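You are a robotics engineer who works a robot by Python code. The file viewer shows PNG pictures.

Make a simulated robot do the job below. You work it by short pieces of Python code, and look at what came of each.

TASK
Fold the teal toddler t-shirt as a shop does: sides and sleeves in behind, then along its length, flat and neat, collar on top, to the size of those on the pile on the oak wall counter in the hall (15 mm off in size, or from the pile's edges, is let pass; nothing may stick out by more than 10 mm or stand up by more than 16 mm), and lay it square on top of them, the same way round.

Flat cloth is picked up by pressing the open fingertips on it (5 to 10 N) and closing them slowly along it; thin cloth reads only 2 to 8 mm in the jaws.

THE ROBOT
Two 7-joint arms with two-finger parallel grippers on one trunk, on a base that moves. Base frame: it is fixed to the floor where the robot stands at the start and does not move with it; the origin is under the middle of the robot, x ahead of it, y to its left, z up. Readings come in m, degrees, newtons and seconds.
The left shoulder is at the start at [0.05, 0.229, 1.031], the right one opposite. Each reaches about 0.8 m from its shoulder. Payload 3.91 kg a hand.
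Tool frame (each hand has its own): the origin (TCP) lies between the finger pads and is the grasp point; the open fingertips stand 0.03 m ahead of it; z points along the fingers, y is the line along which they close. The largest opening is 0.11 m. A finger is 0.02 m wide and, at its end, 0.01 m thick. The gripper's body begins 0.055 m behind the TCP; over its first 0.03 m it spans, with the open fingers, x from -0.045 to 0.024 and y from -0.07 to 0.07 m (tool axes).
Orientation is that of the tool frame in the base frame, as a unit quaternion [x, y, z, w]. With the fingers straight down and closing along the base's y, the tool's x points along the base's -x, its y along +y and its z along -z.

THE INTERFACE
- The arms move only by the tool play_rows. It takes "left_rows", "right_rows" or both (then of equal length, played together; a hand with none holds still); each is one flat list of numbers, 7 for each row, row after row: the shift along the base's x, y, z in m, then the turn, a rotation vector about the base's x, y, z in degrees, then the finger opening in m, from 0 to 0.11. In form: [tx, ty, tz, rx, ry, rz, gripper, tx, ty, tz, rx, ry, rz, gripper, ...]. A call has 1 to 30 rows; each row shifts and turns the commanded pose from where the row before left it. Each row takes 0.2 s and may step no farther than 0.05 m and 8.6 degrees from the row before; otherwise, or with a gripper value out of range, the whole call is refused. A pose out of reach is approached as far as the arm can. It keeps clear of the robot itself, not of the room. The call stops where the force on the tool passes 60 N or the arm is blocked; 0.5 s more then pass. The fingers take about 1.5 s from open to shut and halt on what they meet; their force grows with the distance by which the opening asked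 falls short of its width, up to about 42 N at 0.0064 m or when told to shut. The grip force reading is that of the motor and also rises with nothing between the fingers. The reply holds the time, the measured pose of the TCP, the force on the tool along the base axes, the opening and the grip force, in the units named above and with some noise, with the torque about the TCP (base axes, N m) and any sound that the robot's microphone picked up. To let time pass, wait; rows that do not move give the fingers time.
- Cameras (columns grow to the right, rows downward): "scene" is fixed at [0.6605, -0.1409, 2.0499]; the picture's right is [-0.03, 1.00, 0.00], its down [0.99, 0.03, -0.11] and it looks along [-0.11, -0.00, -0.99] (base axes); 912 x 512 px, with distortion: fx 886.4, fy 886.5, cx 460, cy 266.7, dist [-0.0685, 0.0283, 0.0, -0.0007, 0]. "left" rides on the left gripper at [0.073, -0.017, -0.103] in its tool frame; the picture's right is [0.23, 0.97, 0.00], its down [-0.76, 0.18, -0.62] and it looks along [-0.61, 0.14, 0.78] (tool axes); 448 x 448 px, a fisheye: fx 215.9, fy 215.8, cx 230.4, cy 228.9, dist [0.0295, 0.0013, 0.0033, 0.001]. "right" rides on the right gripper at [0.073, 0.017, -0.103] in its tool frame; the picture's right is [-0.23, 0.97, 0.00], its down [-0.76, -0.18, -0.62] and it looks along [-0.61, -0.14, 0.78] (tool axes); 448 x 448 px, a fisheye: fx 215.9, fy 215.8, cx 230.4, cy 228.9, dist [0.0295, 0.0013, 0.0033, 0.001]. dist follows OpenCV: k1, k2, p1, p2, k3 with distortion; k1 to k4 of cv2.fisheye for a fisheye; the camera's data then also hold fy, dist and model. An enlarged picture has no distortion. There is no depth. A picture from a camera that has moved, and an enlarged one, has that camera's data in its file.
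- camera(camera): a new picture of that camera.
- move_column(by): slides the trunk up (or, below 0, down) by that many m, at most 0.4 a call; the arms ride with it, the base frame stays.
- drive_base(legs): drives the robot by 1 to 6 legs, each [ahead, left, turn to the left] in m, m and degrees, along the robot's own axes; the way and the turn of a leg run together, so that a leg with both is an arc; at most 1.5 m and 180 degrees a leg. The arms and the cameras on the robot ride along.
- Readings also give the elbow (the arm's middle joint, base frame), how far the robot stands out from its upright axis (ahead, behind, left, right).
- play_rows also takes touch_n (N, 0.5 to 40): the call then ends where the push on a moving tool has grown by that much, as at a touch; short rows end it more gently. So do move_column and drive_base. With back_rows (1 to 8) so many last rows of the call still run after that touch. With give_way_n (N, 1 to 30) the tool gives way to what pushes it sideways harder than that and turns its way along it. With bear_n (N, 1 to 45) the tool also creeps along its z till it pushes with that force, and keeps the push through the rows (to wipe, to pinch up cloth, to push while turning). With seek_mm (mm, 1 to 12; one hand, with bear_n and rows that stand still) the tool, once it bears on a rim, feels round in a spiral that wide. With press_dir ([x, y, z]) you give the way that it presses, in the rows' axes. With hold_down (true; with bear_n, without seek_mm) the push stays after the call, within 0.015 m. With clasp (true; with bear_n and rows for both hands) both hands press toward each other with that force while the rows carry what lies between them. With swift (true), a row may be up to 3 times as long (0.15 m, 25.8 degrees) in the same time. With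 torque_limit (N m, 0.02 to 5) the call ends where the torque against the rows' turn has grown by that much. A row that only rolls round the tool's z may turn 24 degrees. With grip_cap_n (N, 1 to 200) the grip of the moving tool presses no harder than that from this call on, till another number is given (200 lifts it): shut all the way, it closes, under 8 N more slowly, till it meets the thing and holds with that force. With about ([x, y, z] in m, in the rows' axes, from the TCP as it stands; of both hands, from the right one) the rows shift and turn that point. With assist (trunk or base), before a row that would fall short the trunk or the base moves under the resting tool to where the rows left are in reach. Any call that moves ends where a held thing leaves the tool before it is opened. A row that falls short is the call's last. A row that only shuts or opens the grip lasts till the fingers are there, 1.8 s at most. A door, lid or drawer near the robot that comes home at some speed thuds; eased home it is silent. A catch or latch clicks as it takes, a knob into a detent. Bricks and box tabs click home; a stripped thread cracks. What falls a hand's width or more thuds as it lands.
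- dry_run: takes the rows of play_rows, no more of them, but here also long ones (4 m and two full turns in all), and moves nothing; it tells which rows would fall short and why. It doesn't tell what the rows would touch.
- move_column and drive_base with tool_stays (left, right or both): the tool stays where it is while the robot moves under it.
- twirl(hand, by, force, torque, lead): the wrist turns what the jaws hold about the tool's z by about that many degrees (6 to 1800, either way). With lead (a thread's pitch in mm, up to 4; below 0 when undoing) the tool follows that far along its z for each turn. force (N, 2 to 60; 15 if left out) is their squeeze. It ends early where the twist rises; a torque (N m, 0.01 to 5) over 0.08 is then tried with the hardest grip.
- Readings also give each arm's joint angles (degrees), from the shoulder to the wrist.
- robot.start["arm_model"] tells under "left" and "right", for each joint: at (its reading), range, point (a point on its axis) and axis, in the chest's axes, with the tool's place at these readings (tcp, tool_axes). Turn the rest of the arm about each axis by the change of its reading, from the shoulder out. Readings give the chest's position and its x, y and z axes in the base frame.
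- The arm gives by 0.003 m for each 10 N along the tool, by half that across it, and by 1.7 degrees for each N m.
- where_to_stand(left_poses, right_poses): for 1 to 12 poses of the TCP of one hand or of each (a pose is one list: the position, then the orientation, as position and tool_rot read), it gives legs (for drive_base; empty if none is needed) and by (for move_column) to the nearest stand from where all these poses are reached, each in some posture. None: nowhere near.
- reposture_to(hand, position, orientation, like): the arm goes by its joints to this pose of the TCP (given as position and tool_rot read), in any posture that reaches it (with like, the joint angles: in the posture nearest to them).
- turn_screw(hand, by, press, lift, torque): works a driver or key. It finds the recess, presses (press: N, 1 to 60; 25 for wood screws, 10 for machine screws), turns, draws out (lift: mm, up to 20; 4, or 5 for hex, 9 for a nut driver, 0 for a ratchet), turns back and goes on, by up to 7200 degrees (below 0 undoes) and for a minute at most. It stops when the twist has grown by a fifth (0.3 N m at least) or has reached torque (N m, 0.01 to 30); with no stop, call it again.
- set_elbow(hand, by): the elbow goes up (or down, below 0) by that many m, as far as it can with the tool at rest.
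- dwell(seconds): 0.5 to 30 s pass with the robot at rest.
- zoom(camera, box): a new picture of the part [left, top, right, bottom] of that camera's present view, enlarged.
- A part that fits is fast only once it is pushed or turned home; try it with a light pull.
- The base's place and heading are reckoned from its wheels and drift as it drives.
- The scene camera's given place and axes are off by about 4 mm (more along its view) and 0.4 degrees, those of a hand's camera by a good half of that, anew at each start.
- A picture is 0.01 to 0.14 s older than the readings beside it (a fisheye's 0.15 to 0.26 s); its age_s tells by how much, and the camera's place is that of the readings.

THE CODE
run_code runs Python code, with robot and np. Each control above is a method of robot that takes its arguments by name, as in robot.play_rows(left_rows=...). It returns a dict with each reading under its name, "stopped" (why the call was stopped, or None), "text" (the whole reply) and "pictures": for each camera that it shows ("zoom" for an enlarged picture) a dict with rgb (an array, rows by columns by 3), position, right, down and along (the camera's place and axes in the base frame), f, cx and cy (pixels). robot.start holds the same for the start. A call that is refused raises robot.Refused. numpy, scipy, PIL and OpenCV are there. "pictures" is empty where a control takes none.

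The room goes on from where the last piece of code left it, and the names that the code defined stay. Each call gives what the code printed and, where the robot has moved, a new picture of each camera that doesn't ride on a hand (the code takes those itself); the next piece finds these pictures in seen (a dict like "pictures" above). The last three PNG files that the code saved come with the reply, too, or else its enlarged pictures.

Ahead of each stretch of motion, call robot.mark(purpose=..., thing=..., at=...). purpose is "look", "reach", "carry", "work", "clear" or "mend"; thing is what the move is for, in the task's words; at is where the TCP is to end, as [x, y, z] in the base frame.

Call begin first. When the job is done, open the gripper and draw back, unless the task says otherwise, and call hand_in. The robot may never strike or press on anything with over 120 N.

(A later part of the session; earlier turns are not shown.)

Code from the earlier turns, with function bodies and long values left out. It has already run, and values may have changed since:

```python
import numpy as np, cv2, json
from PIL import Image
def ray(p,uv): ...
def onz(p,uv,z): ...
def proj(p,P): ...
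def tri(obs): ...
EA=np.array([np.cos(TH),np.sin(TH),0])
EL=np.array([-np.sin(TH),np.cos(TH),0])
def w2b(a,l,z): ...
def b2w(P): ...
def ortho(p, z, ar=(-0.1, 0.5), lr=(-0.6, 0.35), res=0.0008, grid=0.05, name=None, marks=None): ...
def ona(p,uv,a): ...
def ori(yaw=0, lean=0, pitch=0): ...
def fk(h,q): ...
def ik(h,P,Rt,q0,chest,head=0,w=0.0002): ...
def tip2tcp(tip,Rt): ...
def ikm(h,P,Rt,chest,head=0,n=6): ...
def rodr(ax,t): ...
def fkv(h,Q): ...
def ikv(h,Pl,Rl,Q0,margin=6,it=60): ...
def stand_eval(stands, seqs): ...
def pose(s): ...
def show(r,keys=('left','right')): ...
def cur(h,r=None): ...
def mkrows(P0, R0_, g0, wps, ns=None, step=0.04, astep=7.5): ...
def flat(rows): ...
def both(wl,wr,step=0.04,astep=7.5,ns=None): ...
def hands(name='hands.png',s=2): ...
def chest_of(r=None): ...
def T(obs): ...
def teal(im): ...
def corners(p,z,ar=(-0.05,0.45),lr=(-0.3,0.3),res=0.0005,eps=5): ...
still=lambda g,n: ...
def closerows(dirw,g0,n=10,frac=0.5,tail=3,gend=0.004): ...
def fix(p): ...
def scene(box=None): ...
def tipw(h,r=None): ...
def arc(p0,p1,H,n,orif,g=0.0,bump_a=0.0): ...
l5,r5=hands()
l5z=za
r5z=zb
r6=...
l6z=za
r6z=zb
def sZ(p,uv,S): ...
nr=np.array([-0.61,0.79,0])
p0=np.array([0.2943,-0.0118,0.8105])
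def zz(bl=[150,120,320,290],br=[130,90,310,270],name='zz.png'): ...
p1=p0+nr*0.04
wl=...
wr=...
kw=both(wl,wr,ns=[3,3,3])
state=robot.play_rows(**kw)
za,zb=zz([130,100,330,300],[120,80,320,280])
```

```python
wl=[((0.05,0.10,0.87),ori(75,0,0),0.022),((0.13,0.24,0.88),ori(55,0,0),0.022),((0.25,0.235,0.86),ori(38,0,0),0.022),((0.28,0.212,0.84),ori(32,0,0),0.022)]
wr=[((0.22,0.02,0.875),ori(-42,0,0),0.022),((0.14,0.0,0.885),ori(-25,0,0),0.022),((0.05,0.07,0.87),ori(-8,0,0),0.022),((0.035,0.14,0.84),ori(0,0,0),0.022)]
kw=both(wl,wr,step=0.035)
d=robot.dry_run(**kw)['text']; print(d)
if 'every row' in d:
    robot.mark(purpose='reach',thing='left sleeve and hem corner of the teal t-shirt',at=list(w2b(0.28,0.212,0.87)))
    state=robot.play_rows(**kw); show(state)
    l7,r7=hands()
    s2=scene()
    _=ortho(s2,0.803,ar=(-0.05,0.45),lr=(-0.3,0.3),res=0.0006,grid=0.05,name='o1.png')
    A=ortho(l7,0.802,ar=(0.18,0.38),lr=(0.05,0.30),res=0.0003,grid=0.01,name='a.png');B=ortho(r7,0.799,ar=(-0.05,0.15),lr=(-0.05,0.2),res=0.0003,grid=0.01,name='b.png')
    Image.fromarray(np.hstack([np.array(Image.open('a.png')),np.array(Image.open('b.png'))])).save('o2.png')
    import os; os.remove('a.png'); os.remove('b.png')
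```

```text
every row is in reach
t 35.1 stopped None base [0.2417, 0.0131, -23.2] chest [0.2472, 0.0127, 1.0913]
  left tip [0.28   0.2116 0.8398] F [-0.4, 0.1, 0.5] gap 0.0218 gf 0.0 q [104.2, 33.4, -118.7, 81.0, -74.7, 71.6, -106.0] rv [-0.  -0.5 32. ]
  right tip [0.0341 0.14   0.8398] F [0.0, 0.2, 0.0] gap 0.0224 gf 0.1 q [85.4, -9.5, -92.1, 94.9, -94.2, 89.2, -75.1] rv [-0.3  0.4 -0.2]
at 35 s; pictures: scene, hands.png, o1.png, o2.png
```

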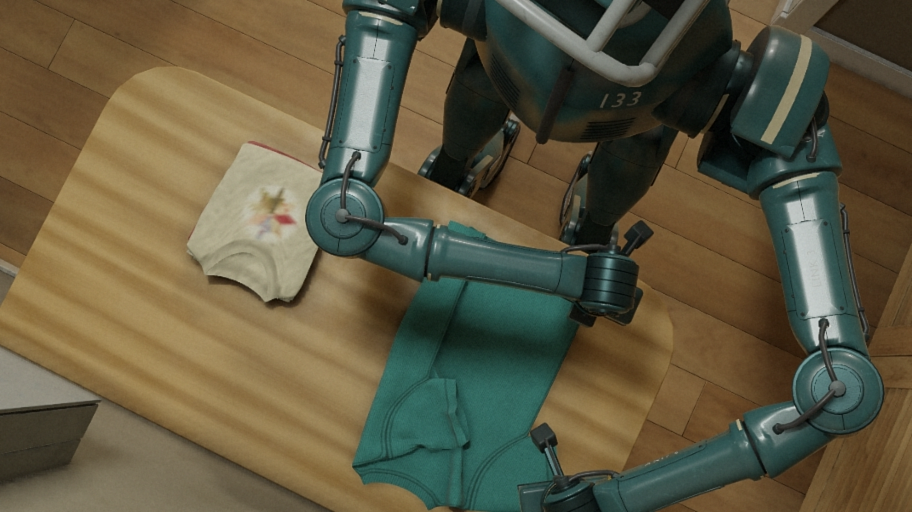

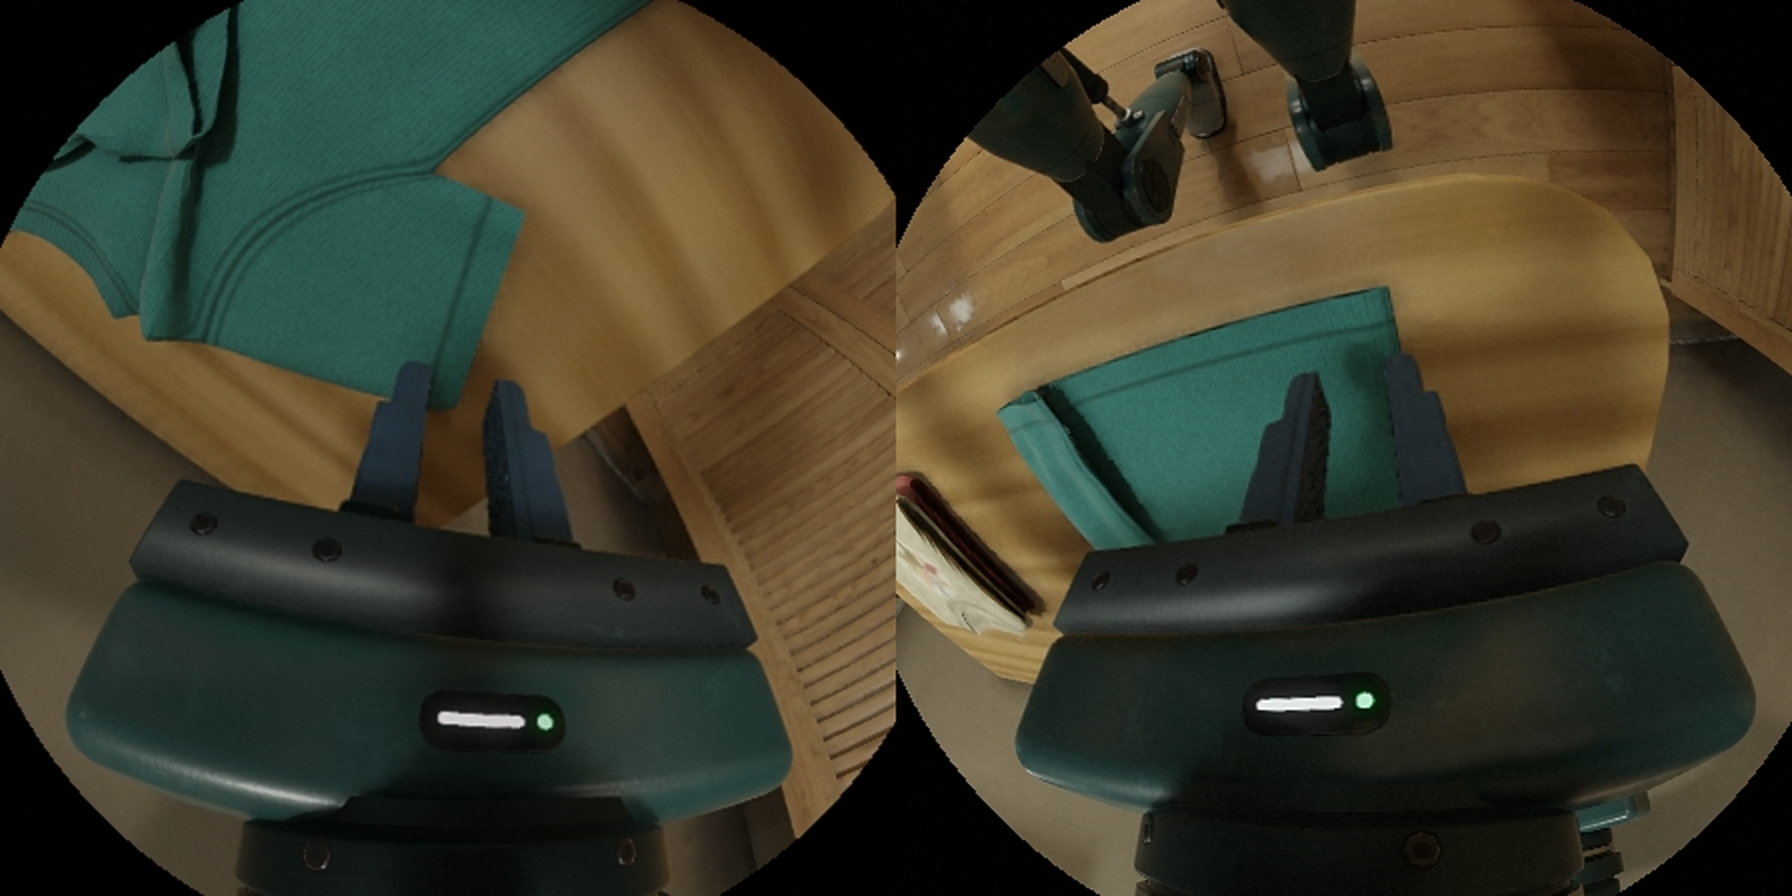

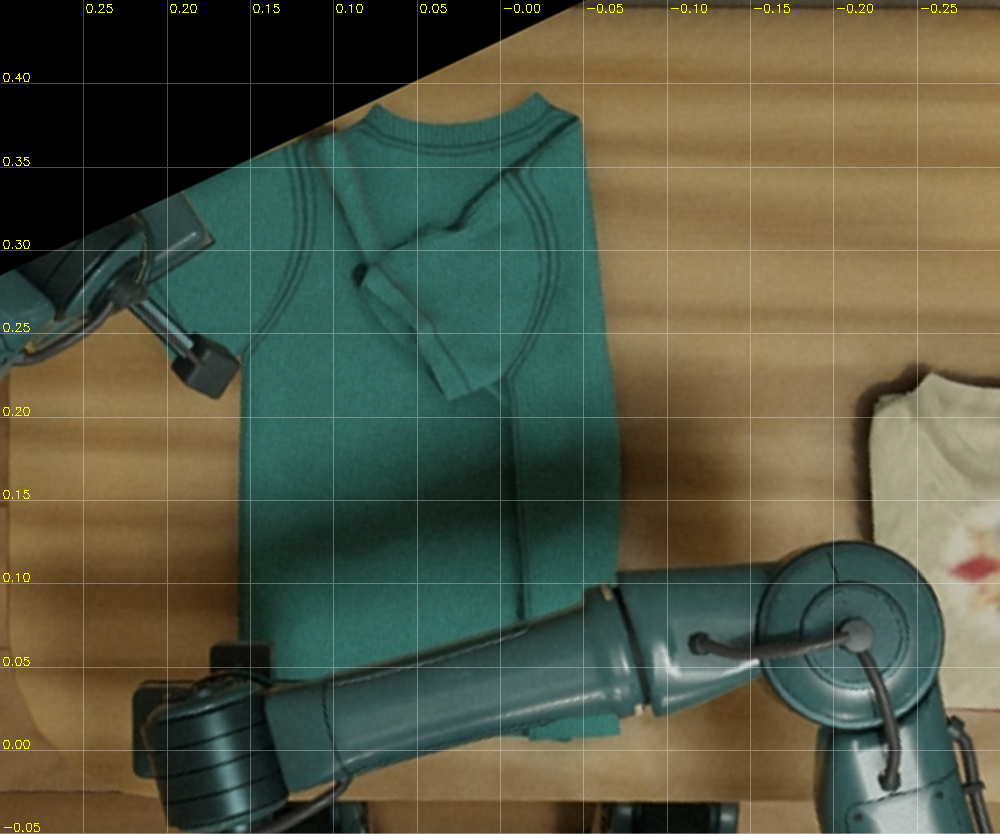

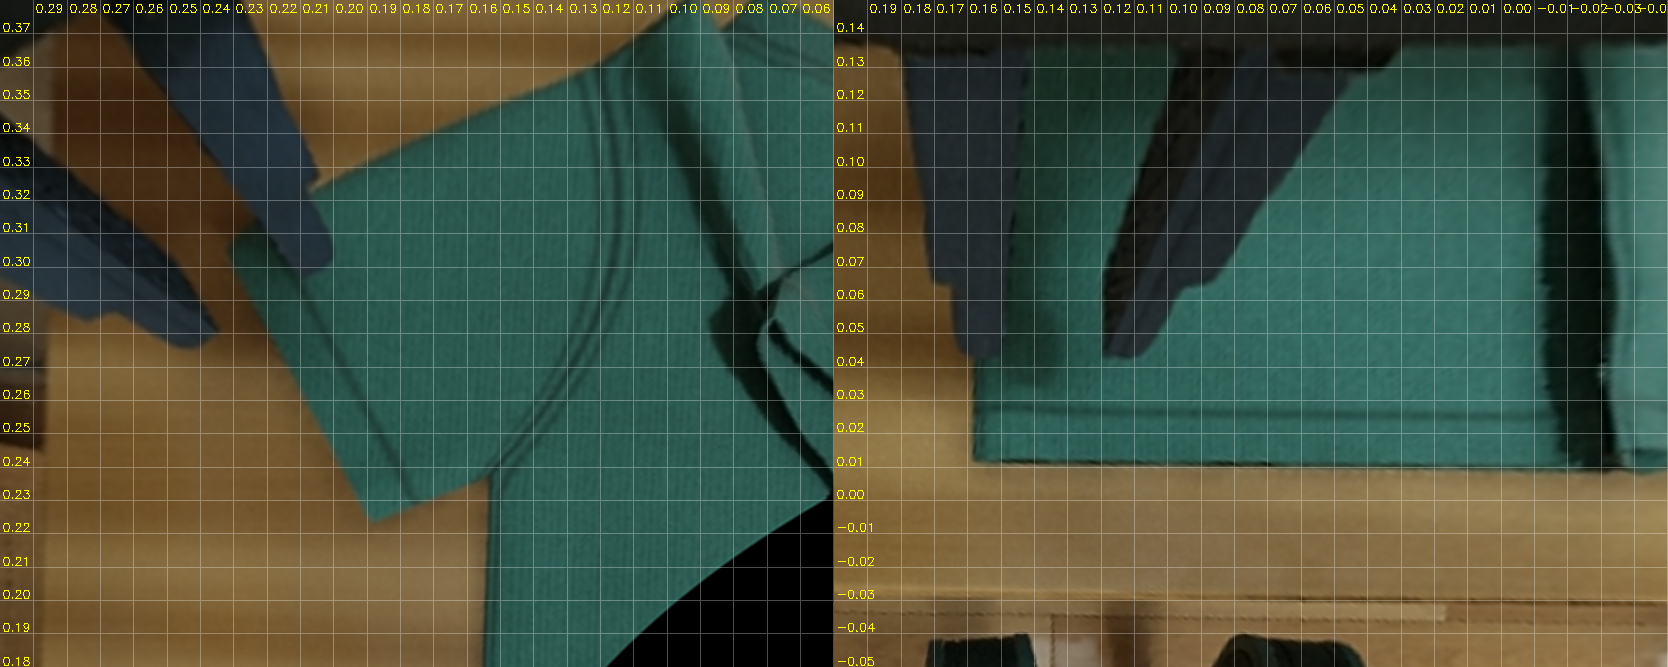

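```python
wl=[((0.279,0.204,0.835),ori(29,0,0),0.022),((0.2787,0.2026,0.82),ori(29,0,0),0.022),((0.2787,0.2026,0.808),ori(29,0,0),0.022)]
wr=[((0.18,0.02,0.87),ori(0,0,0),0.022),((0.325,-0.018,0.845),ori(0,0,0),0.022),((0.33,-0.018,0.814),ori(0,0,0),0.022)]
kw=both(wl,wr,step=0.035)
d=robot.dry_run(**both(wl+[wl[-1]],wr+[((0.343,-0.05,0.804),ori(),0.022)],step=0.035))['text']; print(d)
if 'every row' in d:
    robot.mark(purpose='mend',thing='teal t-shirt: pull the ridge out of the shoulder',at=list(w2b(0.342,-0.049,0.835)))
    state=robot.play_rows(**kw); show(state)
    state=robot.play_rows(left_rows=still(0.022,4),right_rows=still(0.022,4),bear_n=4); show(state)
    dv=(0.012*EA-0.030*EL)/7
    state=robot.play_rows(left_rows=still(0.022,7),right_rows=flat([list(dv)+[0,0,-0.25,0.022]]*7),bear_n=4); show(state)
    l8,r8=hands()
    _=ortho(scene(),0.803,ar=(-0.05,0.45),lr=(-0.3,0.3),res=0.0006,grid=0.05,name='o1.png')
```

```text
every row is in reach
t 38.0 stopped None base [0.2417, 0.0131, -23.2] chest [0.2471, 0.0128, 1.0913]
  left tip [0.2779 0.2027 0.8077] F [-0.1, 0.2, 0.1] gap 0.0218 gf 0.1 q [100.4, 31.9, -118.9, 80.0, -76.3, 68.9, -107.6] rv [-0.1  0.1 29.3]
  right tip [ 0.3301 -0.018   0.8139] F [0.1, 0.3, 0.0] gap 0.0224 gf 0.1 q [84.3, 0.9, -90.9, 44.2, -93.2, 85.1, -136.3] rv [ 0.1  0.  -0. ]
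t 39.1 stopped None base [0.2417, 0.0131, -23.2] chest [0.2472, 0.0127, 1.0913]
  left tip [0.2781 0.2026 0.8013] F [-0.4, 0.2, 0.2] gap 0.0218 gf 0.1 q [99.7, 31.8, -119.0, 79.8, -76.7, 68.2, -107.6] rv [-0.3  0.1 29.3]
  right tip [ 0.3305 -0.0181  0.8073] F [0.1, 0.2, 0.5] gap 0.0224 gf 0.1 q [83.7, 0.8, -91.2, 43.9, -93.5, 84.4, -136.3] rv [ 0.  -0.2 -0.3]
t 40.9 stopped None base [0.2417, 0.0131, -23.2] chest [0.2467, 0.013, 1.0913]
  left tip [0.2781 0.2025 0.7993] F [-0.2, 0.7, 3.7] gap 0.0218 gf 0.6 q [99.4, 31.7, -119.0, 79.6, -76.9, 68.0, -107.5] rv [-0.2 -0.  29.3]
  right tip [ 0.3424 -0.0474  0.8047] F [0.3, 2.3, 3.7] gap 0.0224 gf 0.2 q [83.4, 3.6, -91.0, 43.0, -93.3, 83.9, -138.4] rv [ 0.4 -0.3 -1.8]
at 41 s; pictures: scene, hands.png, o1.png
```

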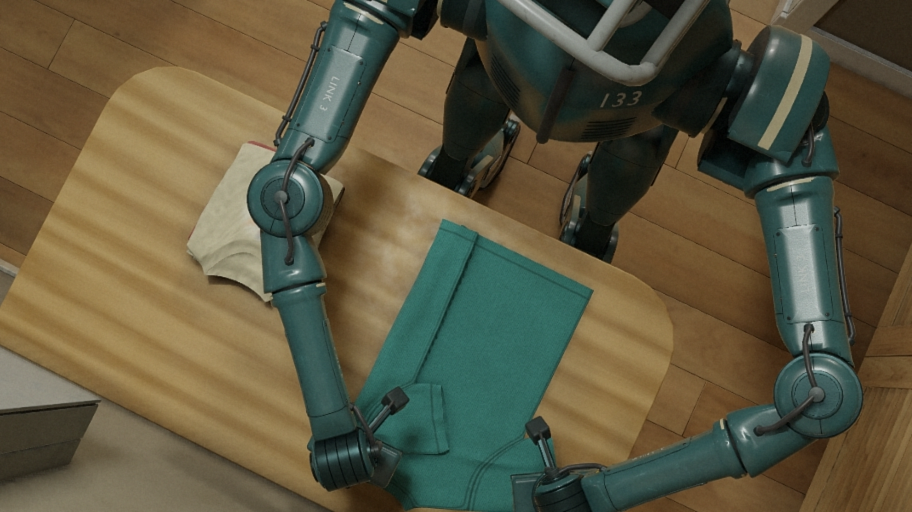

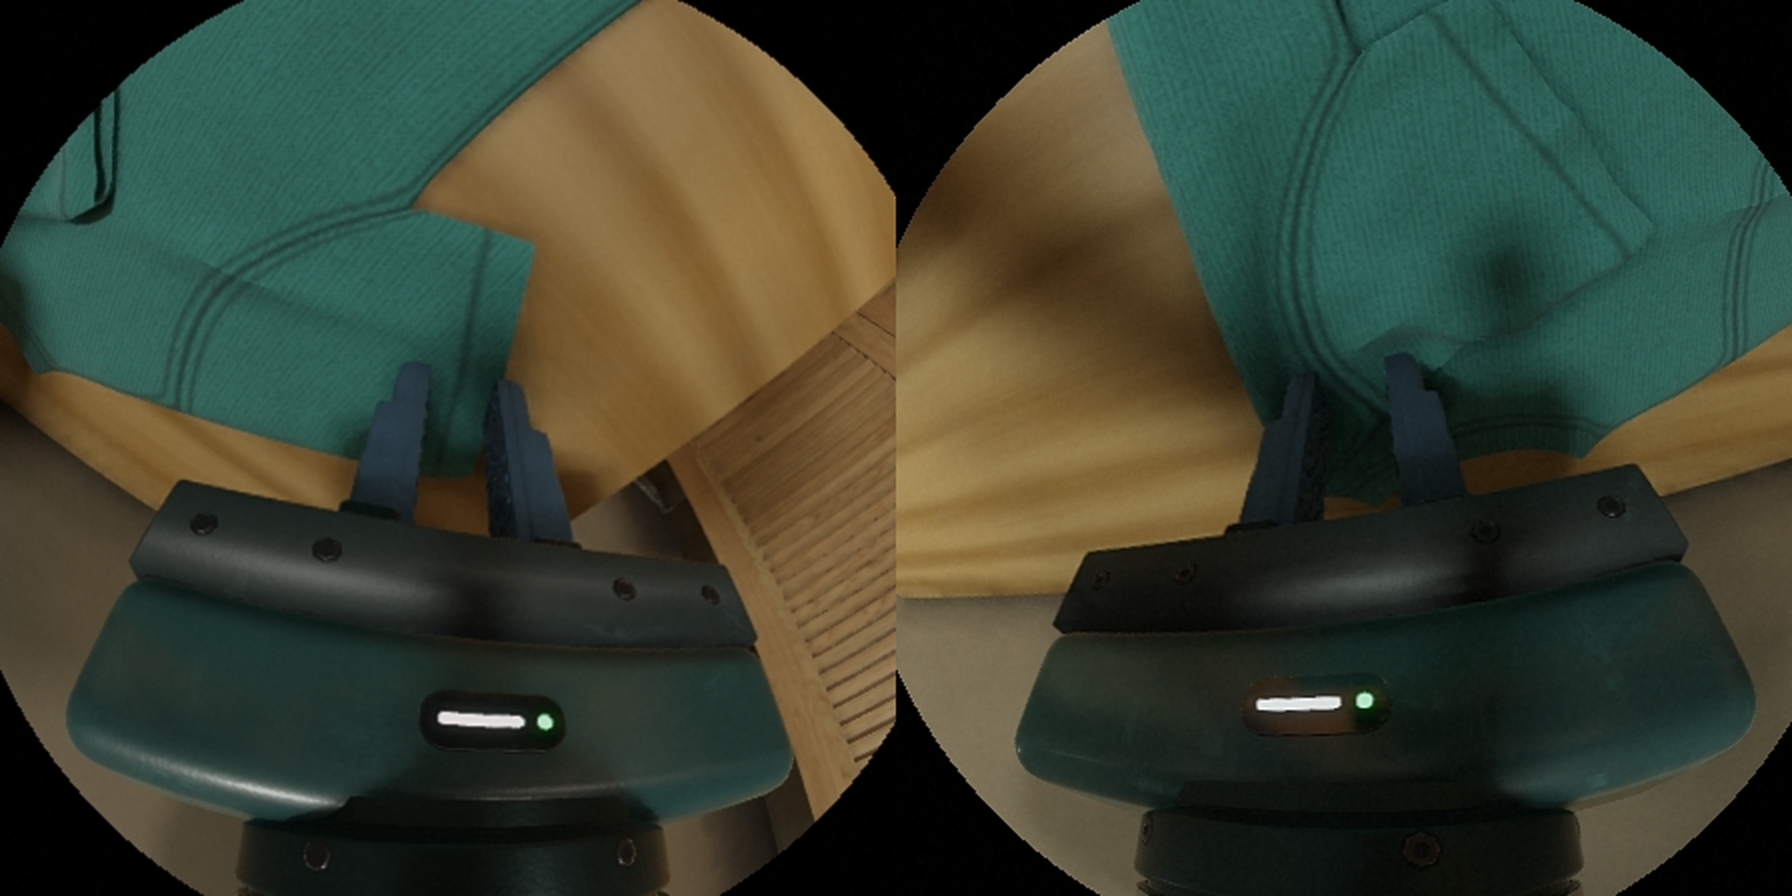

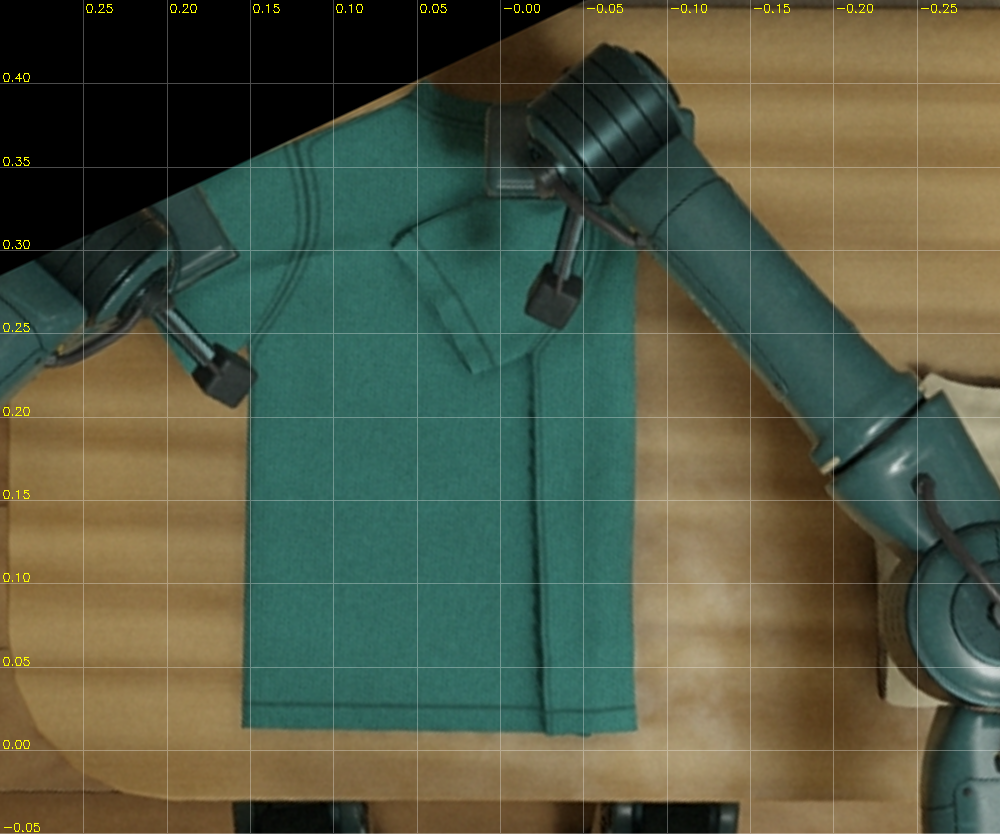

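```python
show(state)
pr=tipw('right')
wr=[(pr+[0,0,0.02],ori(-1,0,0),0.022),((0.30,-0.03,0.86),ori(),0.022),((0.12,0.06,0.87),ori(),0.022),((0.04,0.135,0.845),ori(),0.022),((0.031,0.142,0.825),ori(),0.022)]
kw=both(None,wr,step=0.04)
d=robot.dry_run(**kw)['text']; print(d)
if 'every row' in d:
    robot.mark(purpose='reach',thing='left hem corner of the teal t-shirt',at=list(w2b(0.031,0.142,0.835)))
    state=robot.play_rows(**kw); show(state)
    l8,r8=hands()
    s3=scene()
    _=ortho(s3,0.803,ar=(-0.05,0.45),lr=(-0.3,0.3),res=0.0006,grid=0.05,name='o1.png')
    _=ortho(r8,0.802,ar=(-0.03,0.12),lr=(-0.1,0.2),res=0.0003,grid=0.01,name='o2.png')
```

```text
t 40.9 stopped None base [0.2417, 0.0131, -23.2] chest [0.2467, 0.013, 1.0913]
  left tip [0.2781 0.2025 0.7993] F [-0.2, 0.7, 3.7] gap 0.0218 gf 0.6 q [99.4, 31.7, -119.0, 79.6, -76.9, 68.0, -107.5] rv [-0.2 -0.  29.3]
  right tip [ 0.3424 -0.0474  0.8047] F [0.3, 2.3, 3.7] gap 0.0224 gf 0.2 q [83.4, 3.6, -91.0, 43.0, -93.3, 83.9, -138.4] rv [ 0.4 -0.3 -1.8]
every row is in reach
t 44.3 stopped None base [0.2417, 0.0131, -23.2] chest [0.2469, 0.0127, 1.0913]
  left tip [0.2782 0.2024 0.7992] F [-0.4, 0.9, 4.0] gap 0.0218 gf 0.5 q [99.4, 31.6, -119.0, 79.6, -76.9, 68.0, -107.5] rv [-0.2 -0.  29.3]
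  right tip [0.0309 0.1414 0.8233] F [0.1, 0.2, 0.0] gap 0.0224 gf 0.0 q [84.3, -10.0, -94.3, 94.7, -95.6, 87.5, -74.8] rv [-0.3  0.2 -0. ]
at 44 s; pictures: scene, hands.png, o1.png, o2.png
```

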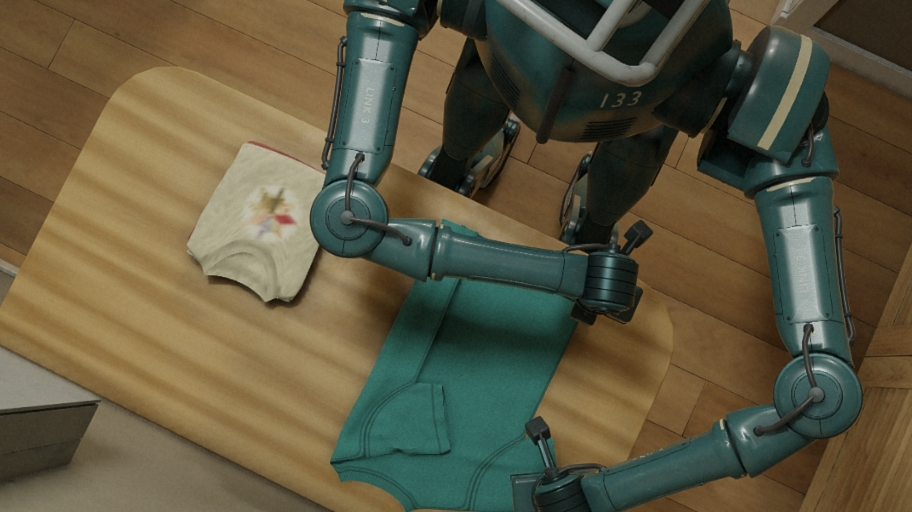

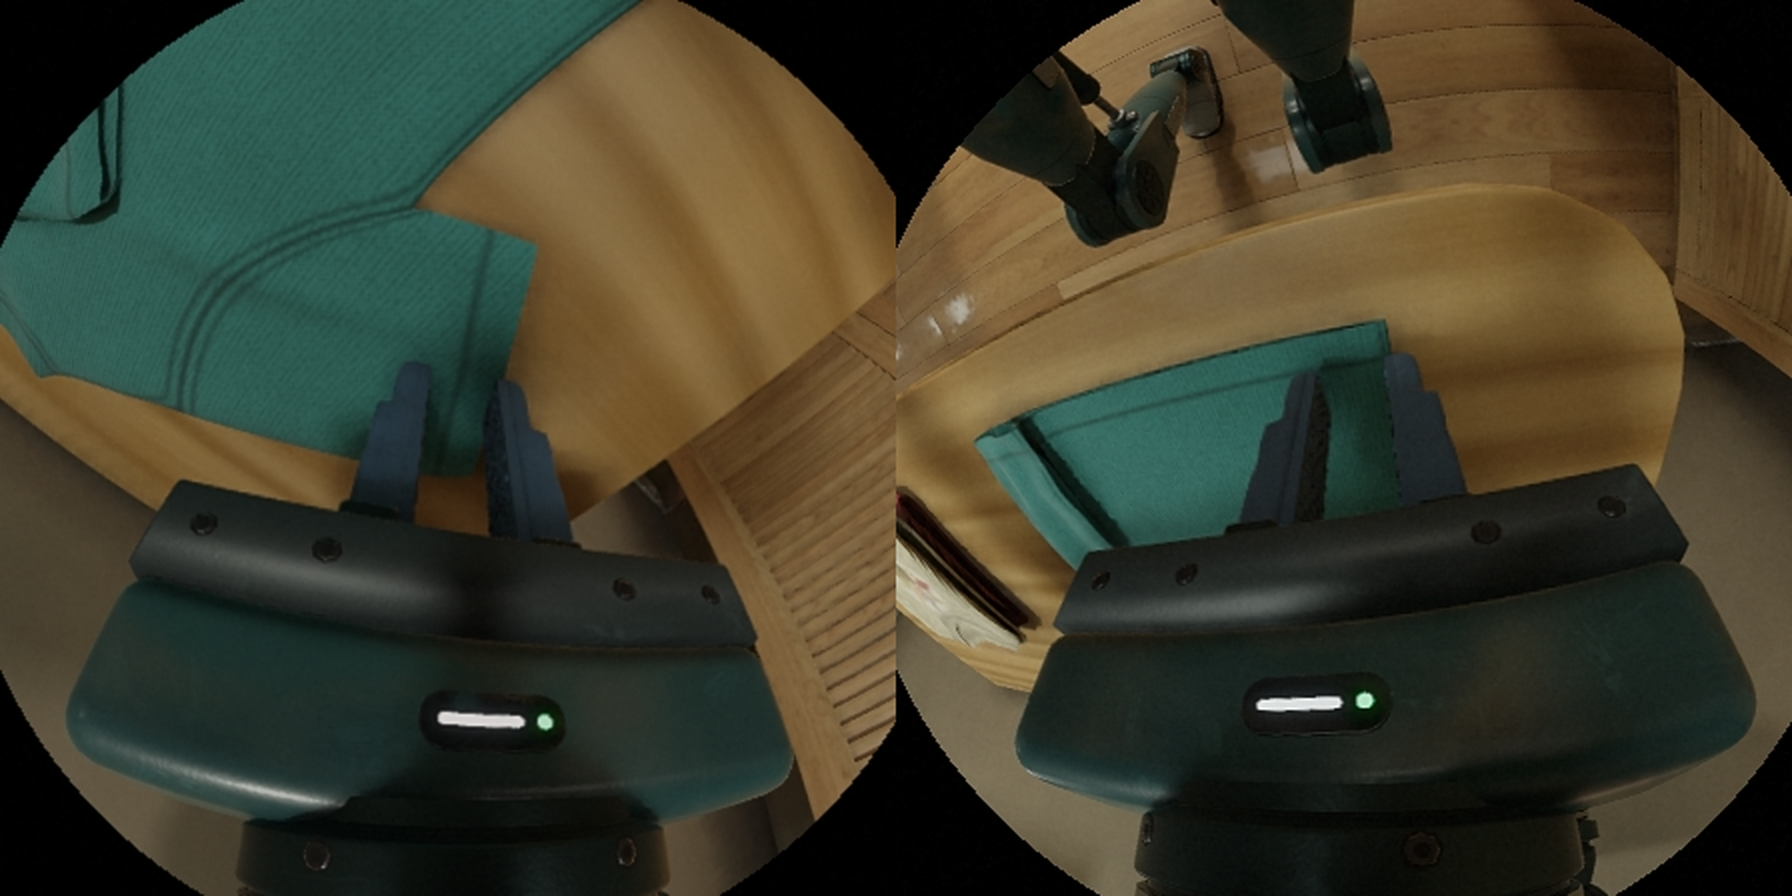

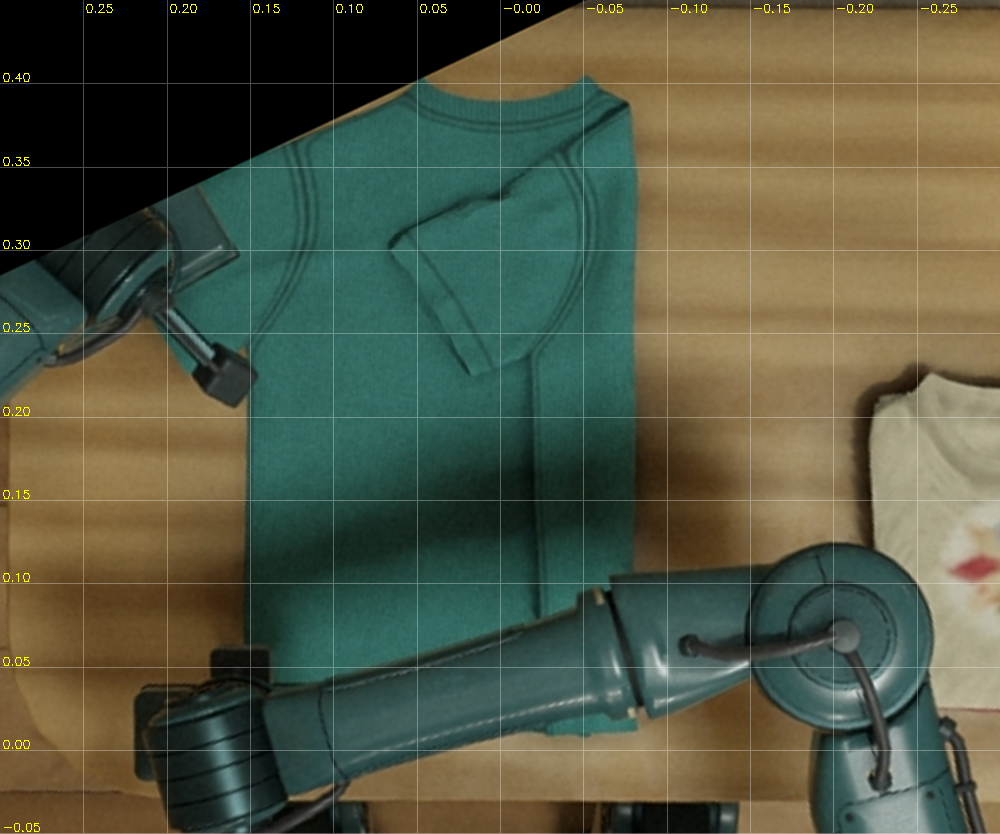

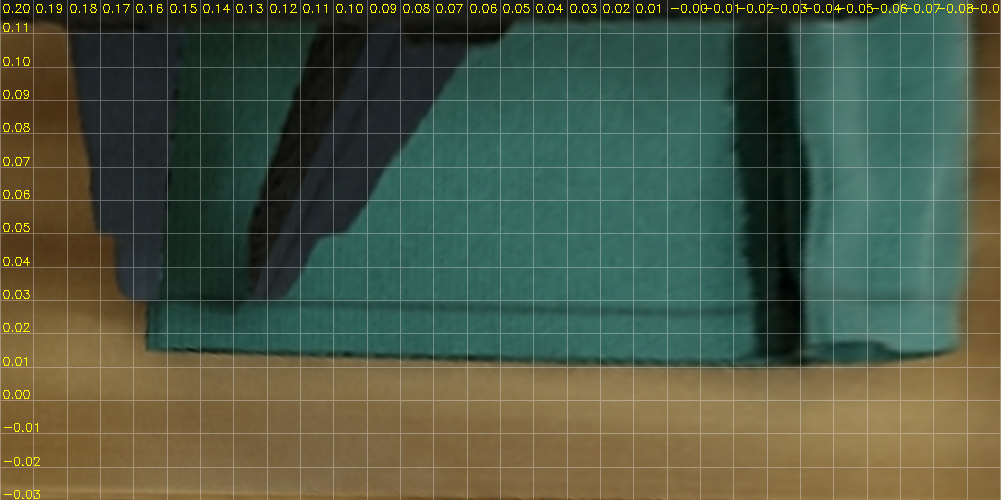

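```python
robot.mark(purpose='work',thing='teal t-shirt: pinch the left side',at=list(w2b(0.029,0.134,0.833)))
state=robot.play_rows(**both(None,[((0.029,0.143,0.806),ori(),0.022)],ns=[3])); show(state)
state=robot.play_rows(left_rows=still(0.022,6),right_rows=still(0.022,6),bear_n=7); show(state)
if state['left_force'][2]>4.5 and state['right_force'][2]>4.5:
    state=robot.play_rows(left_rows=closerows((0.485,-0.875),0.022,n=7),right_rows=closerows((0,-1),0.022,n=7),bear_n=7); show(state)
za,zb=zz([150,120,310,280],[150,120,310,280])
```

```text
t 45.4 stopped None base [0.2417, 0.0131, -23.2] chest [0.2469, 0.0128, 1.0913]
  left tip [0.2783 0.2024 0.7992] F [-0.5, 0.7, 3.9] gap 0.0218 gf 0.6 q [99.4, 31.7, -119.0, 79.6, -76.9, 68.0, -107.5] rv [-0.2 -0.  29.3]
  right tip [0.0293 0.1432 0.8062] F [0.1, 0.3, 0.0] gap 0.0224 gf 0.0 q [82.9, -10.4, -96.3, 94.3, -97.6, 85.7, -74.4] rv [-0.1 -0.2 -0. ]
t 47.0 stopped None base [0.2417, 0.0132, -23.2] chest [0.2463, 0.0131, 1.0915]
  left tip [0.2783 0.2024 0.799 ] F [-1.0, 1.3, 7.1] gap 0.0218 gf 0.6 q [99.3, 31.6, -119.0, 79.5, -76.9, 68.0, -107.6] rv [-0.2 -0.2 29.3]
  right tip [0.0292 0.144  0.8031] F [0.5, 1.4, 6.7] gap 0.0218 gf 0.1 q [82.5, -10.3, -96.6, 94.2, -97.9, 85.2, -74.5] rv [ 0.2 -0.2 -0.2]
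t 54.1 stopped None base [0.2417, 0.0131, -23.2] chest [0.2463, 0.0131, 1.0915]
  left tip [0.2826 0.1951 0.7991] F [-0.4, 1.5, 8.0] gap 0.0026 gf 19.2 q [98.5, 30.2, -118.2, 77.5, -76.4, 68.7, -108.6] rv [-0.3  0.3 28.8]
  right tip [0.0289 0.1355 0.8033] F [0.9, 1.4, 8.0] gap 0.0032 gf 42.0 q [82.6, -8.7, -96.7, 96.2, -98.0, 85.0, -74.0] rv [ 0.2 -0.1 -0.2]
at 54 s; pictures: scene, zz.png
```

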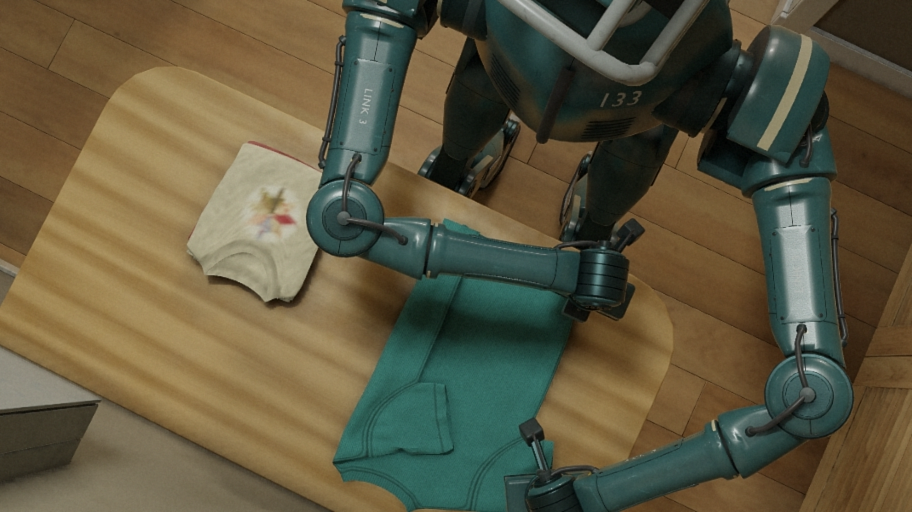

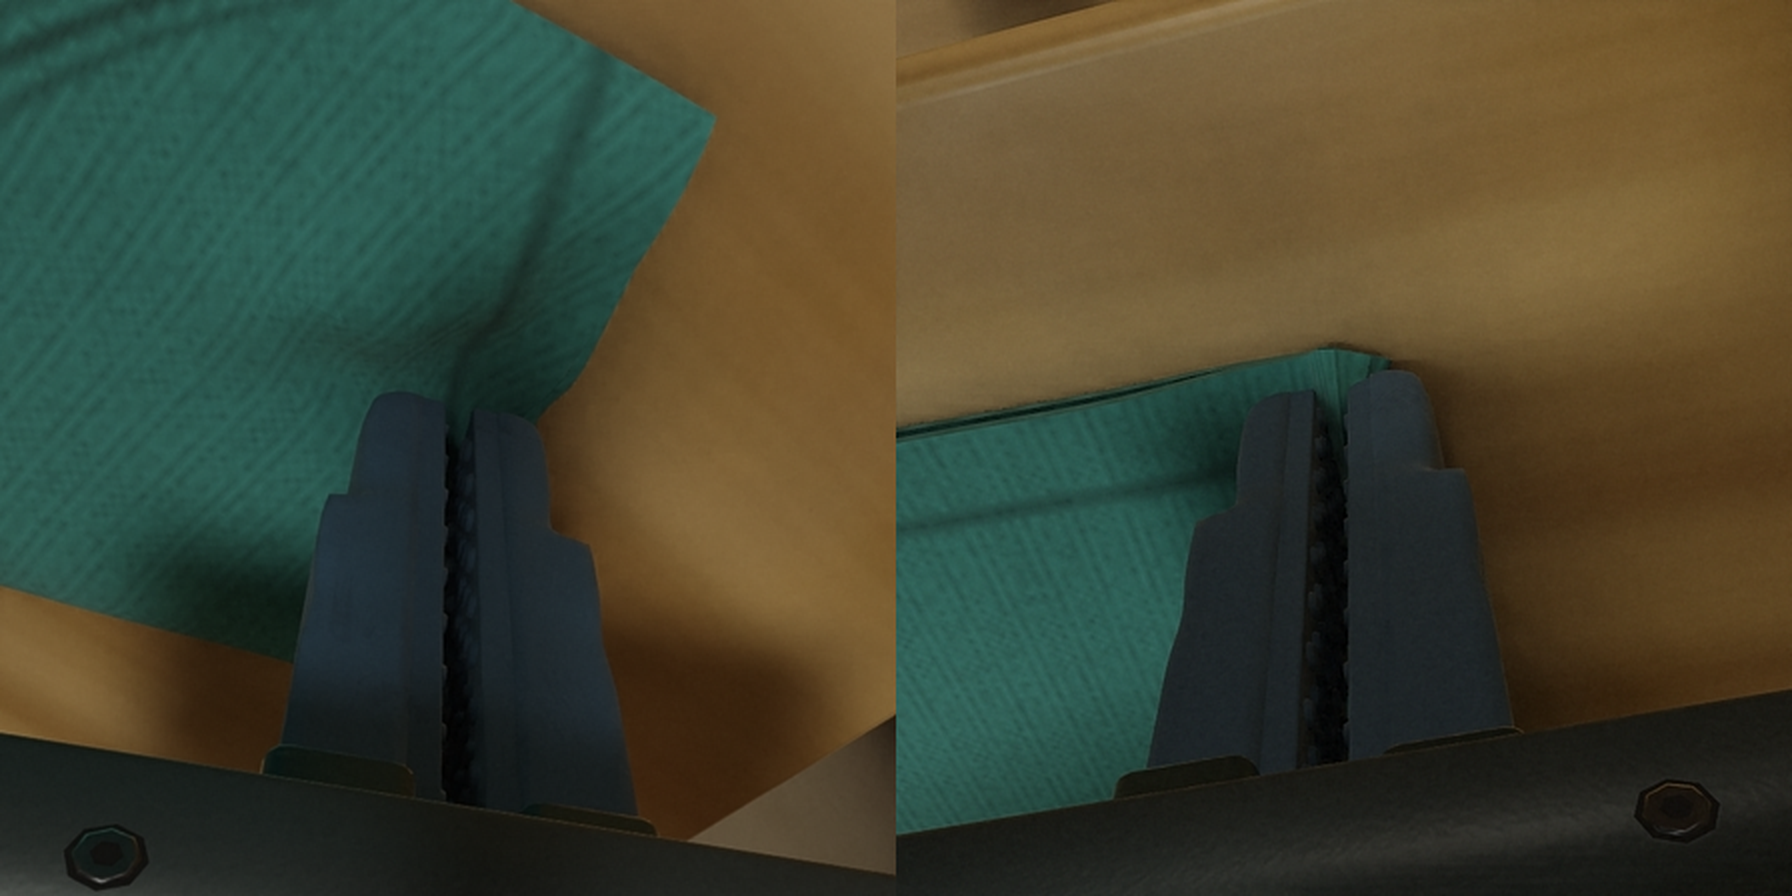

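```python
n=20
WL=arc(tipw('left'),(0.283,-0.016,0.8235),0.073,n,lambda s:ori(29-58*s,-38*s,20*s+14*np.sin(np.pi*s)))
WR=arc(tipw('right'),(0.029,0.047,0.8215),0.029,n,lambda s:ori(0,-40*s,0),bump_a=0.001)
KW=both(WL,WR,ns=[1]*n)
d=robot.dry_run(**KW)['text']; print(d)
if 'every row' in d:
    robot.mark(purpose='work',thing='teal t-shirt: fold the left side and sleeve in',at=list(tip2tcp(w2b(*WL[-1][0]),WL[-1][1])))
    state=robot.play_rows(left_rows=KW['left_rows'][:7*5],right_rows=KW['right_rows'][:7*5]); show(state)
    l9,r9=hands()
```

```text
every row is in reach
t 55.6 stopped None base [0.2417, 0.0131, -23.2] chest [0.2473, 0.0131, 1.0913]
  left tip [0.2826 0.1674 0.8406] F [-0.2, 0.2, -0.1] gap 0.0022 gf 19.0 q [106.8, 27.0, -121.0, 90.6, -89.9, 67.9, -100.7] rv [  6.  -13.5  17. ]
  right tip [0.0296 0.1232 0.8184] F [0.0, 0.1, 0.2] gap 0.0032 gf 41.7 q [82.8, -1.3, -94.4, 105.2, -100.6, 80.7, -73.0] rv [ 7.6 -0.3  0.4]
at 56 s; pictures: scene, hands.png
```

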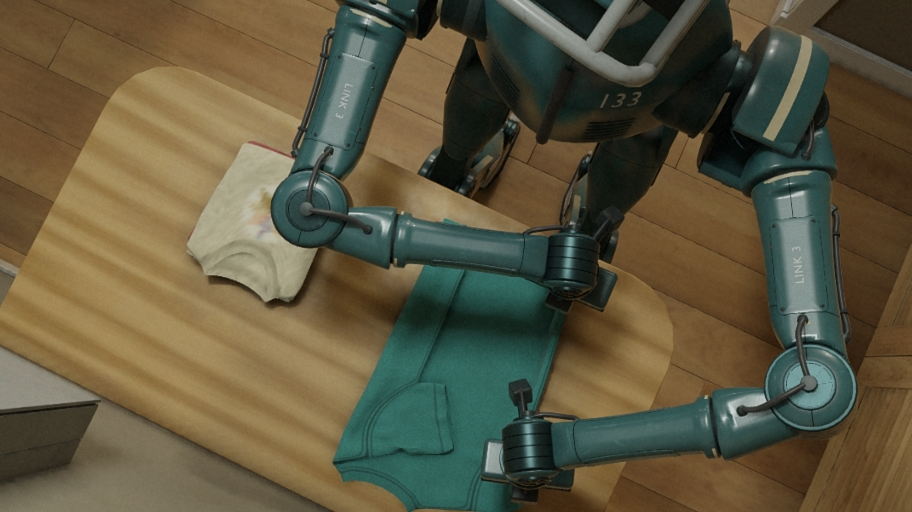

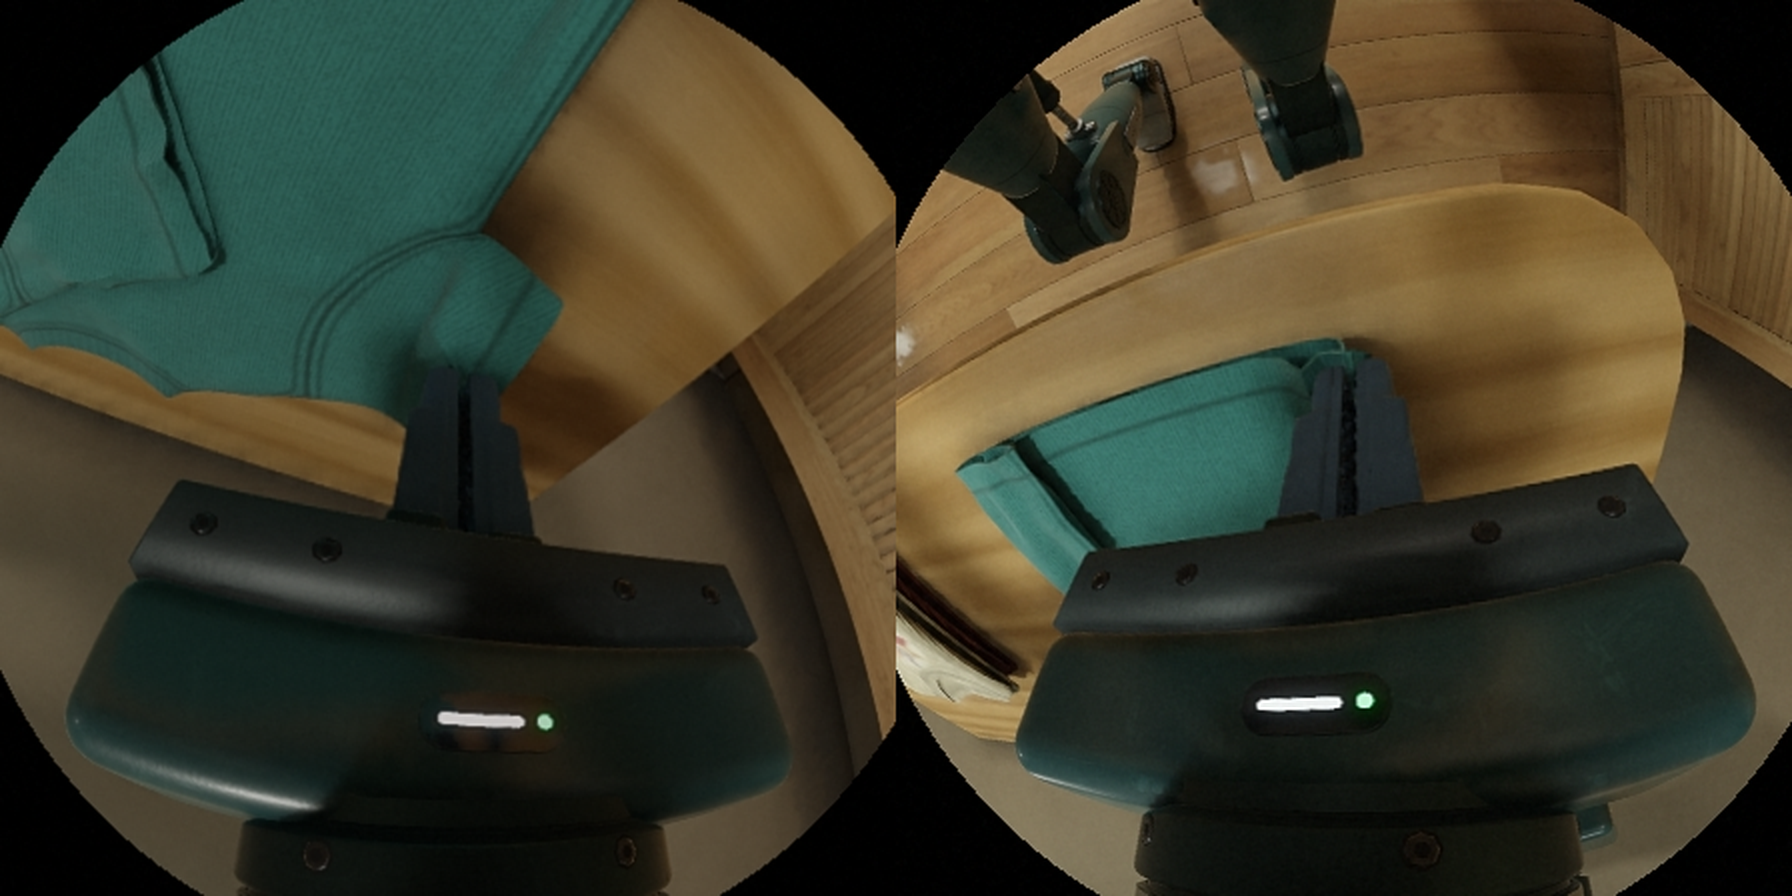

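```python
state=robot.play_rows(left_rows=KW['left_rows'][7*5:],right_rows=KW['right_rows'][7*5:]); show(state)
l9,r9=hands()
_=ortho(scene(),0.805,ar=(-0.05,0.45),lr=(-0.3,0.3),res=0.0006,grid=0.05,name='o1.png')
```

```text
t 59.5 stopped None base [0.2417, 0.0131, -23.2] chest [0.2472, 0.013, 1.092]
  left tip [ 0.2827 -0.0162  0.8209] F [-0.4, -0.4, 0.3] gap 0.0022 gf 18.6 q [90.4, -21.1, -118.9, 48.7, -103.5, 95.7, -145.1] rv [ 42.4  -9.7 -33.9]
  right tip [0.0292 0.0456 0.8186] F [0.3, 0.6, 0.6] gap 0.0029 gf 41.6 q [68.5, 37.0, -92.2, 130.6, -116.0, 50.0, -85.1] rv [39.9  0.2  0.4]
at 60 s; pictures: scene, hands.png, o1.png
```

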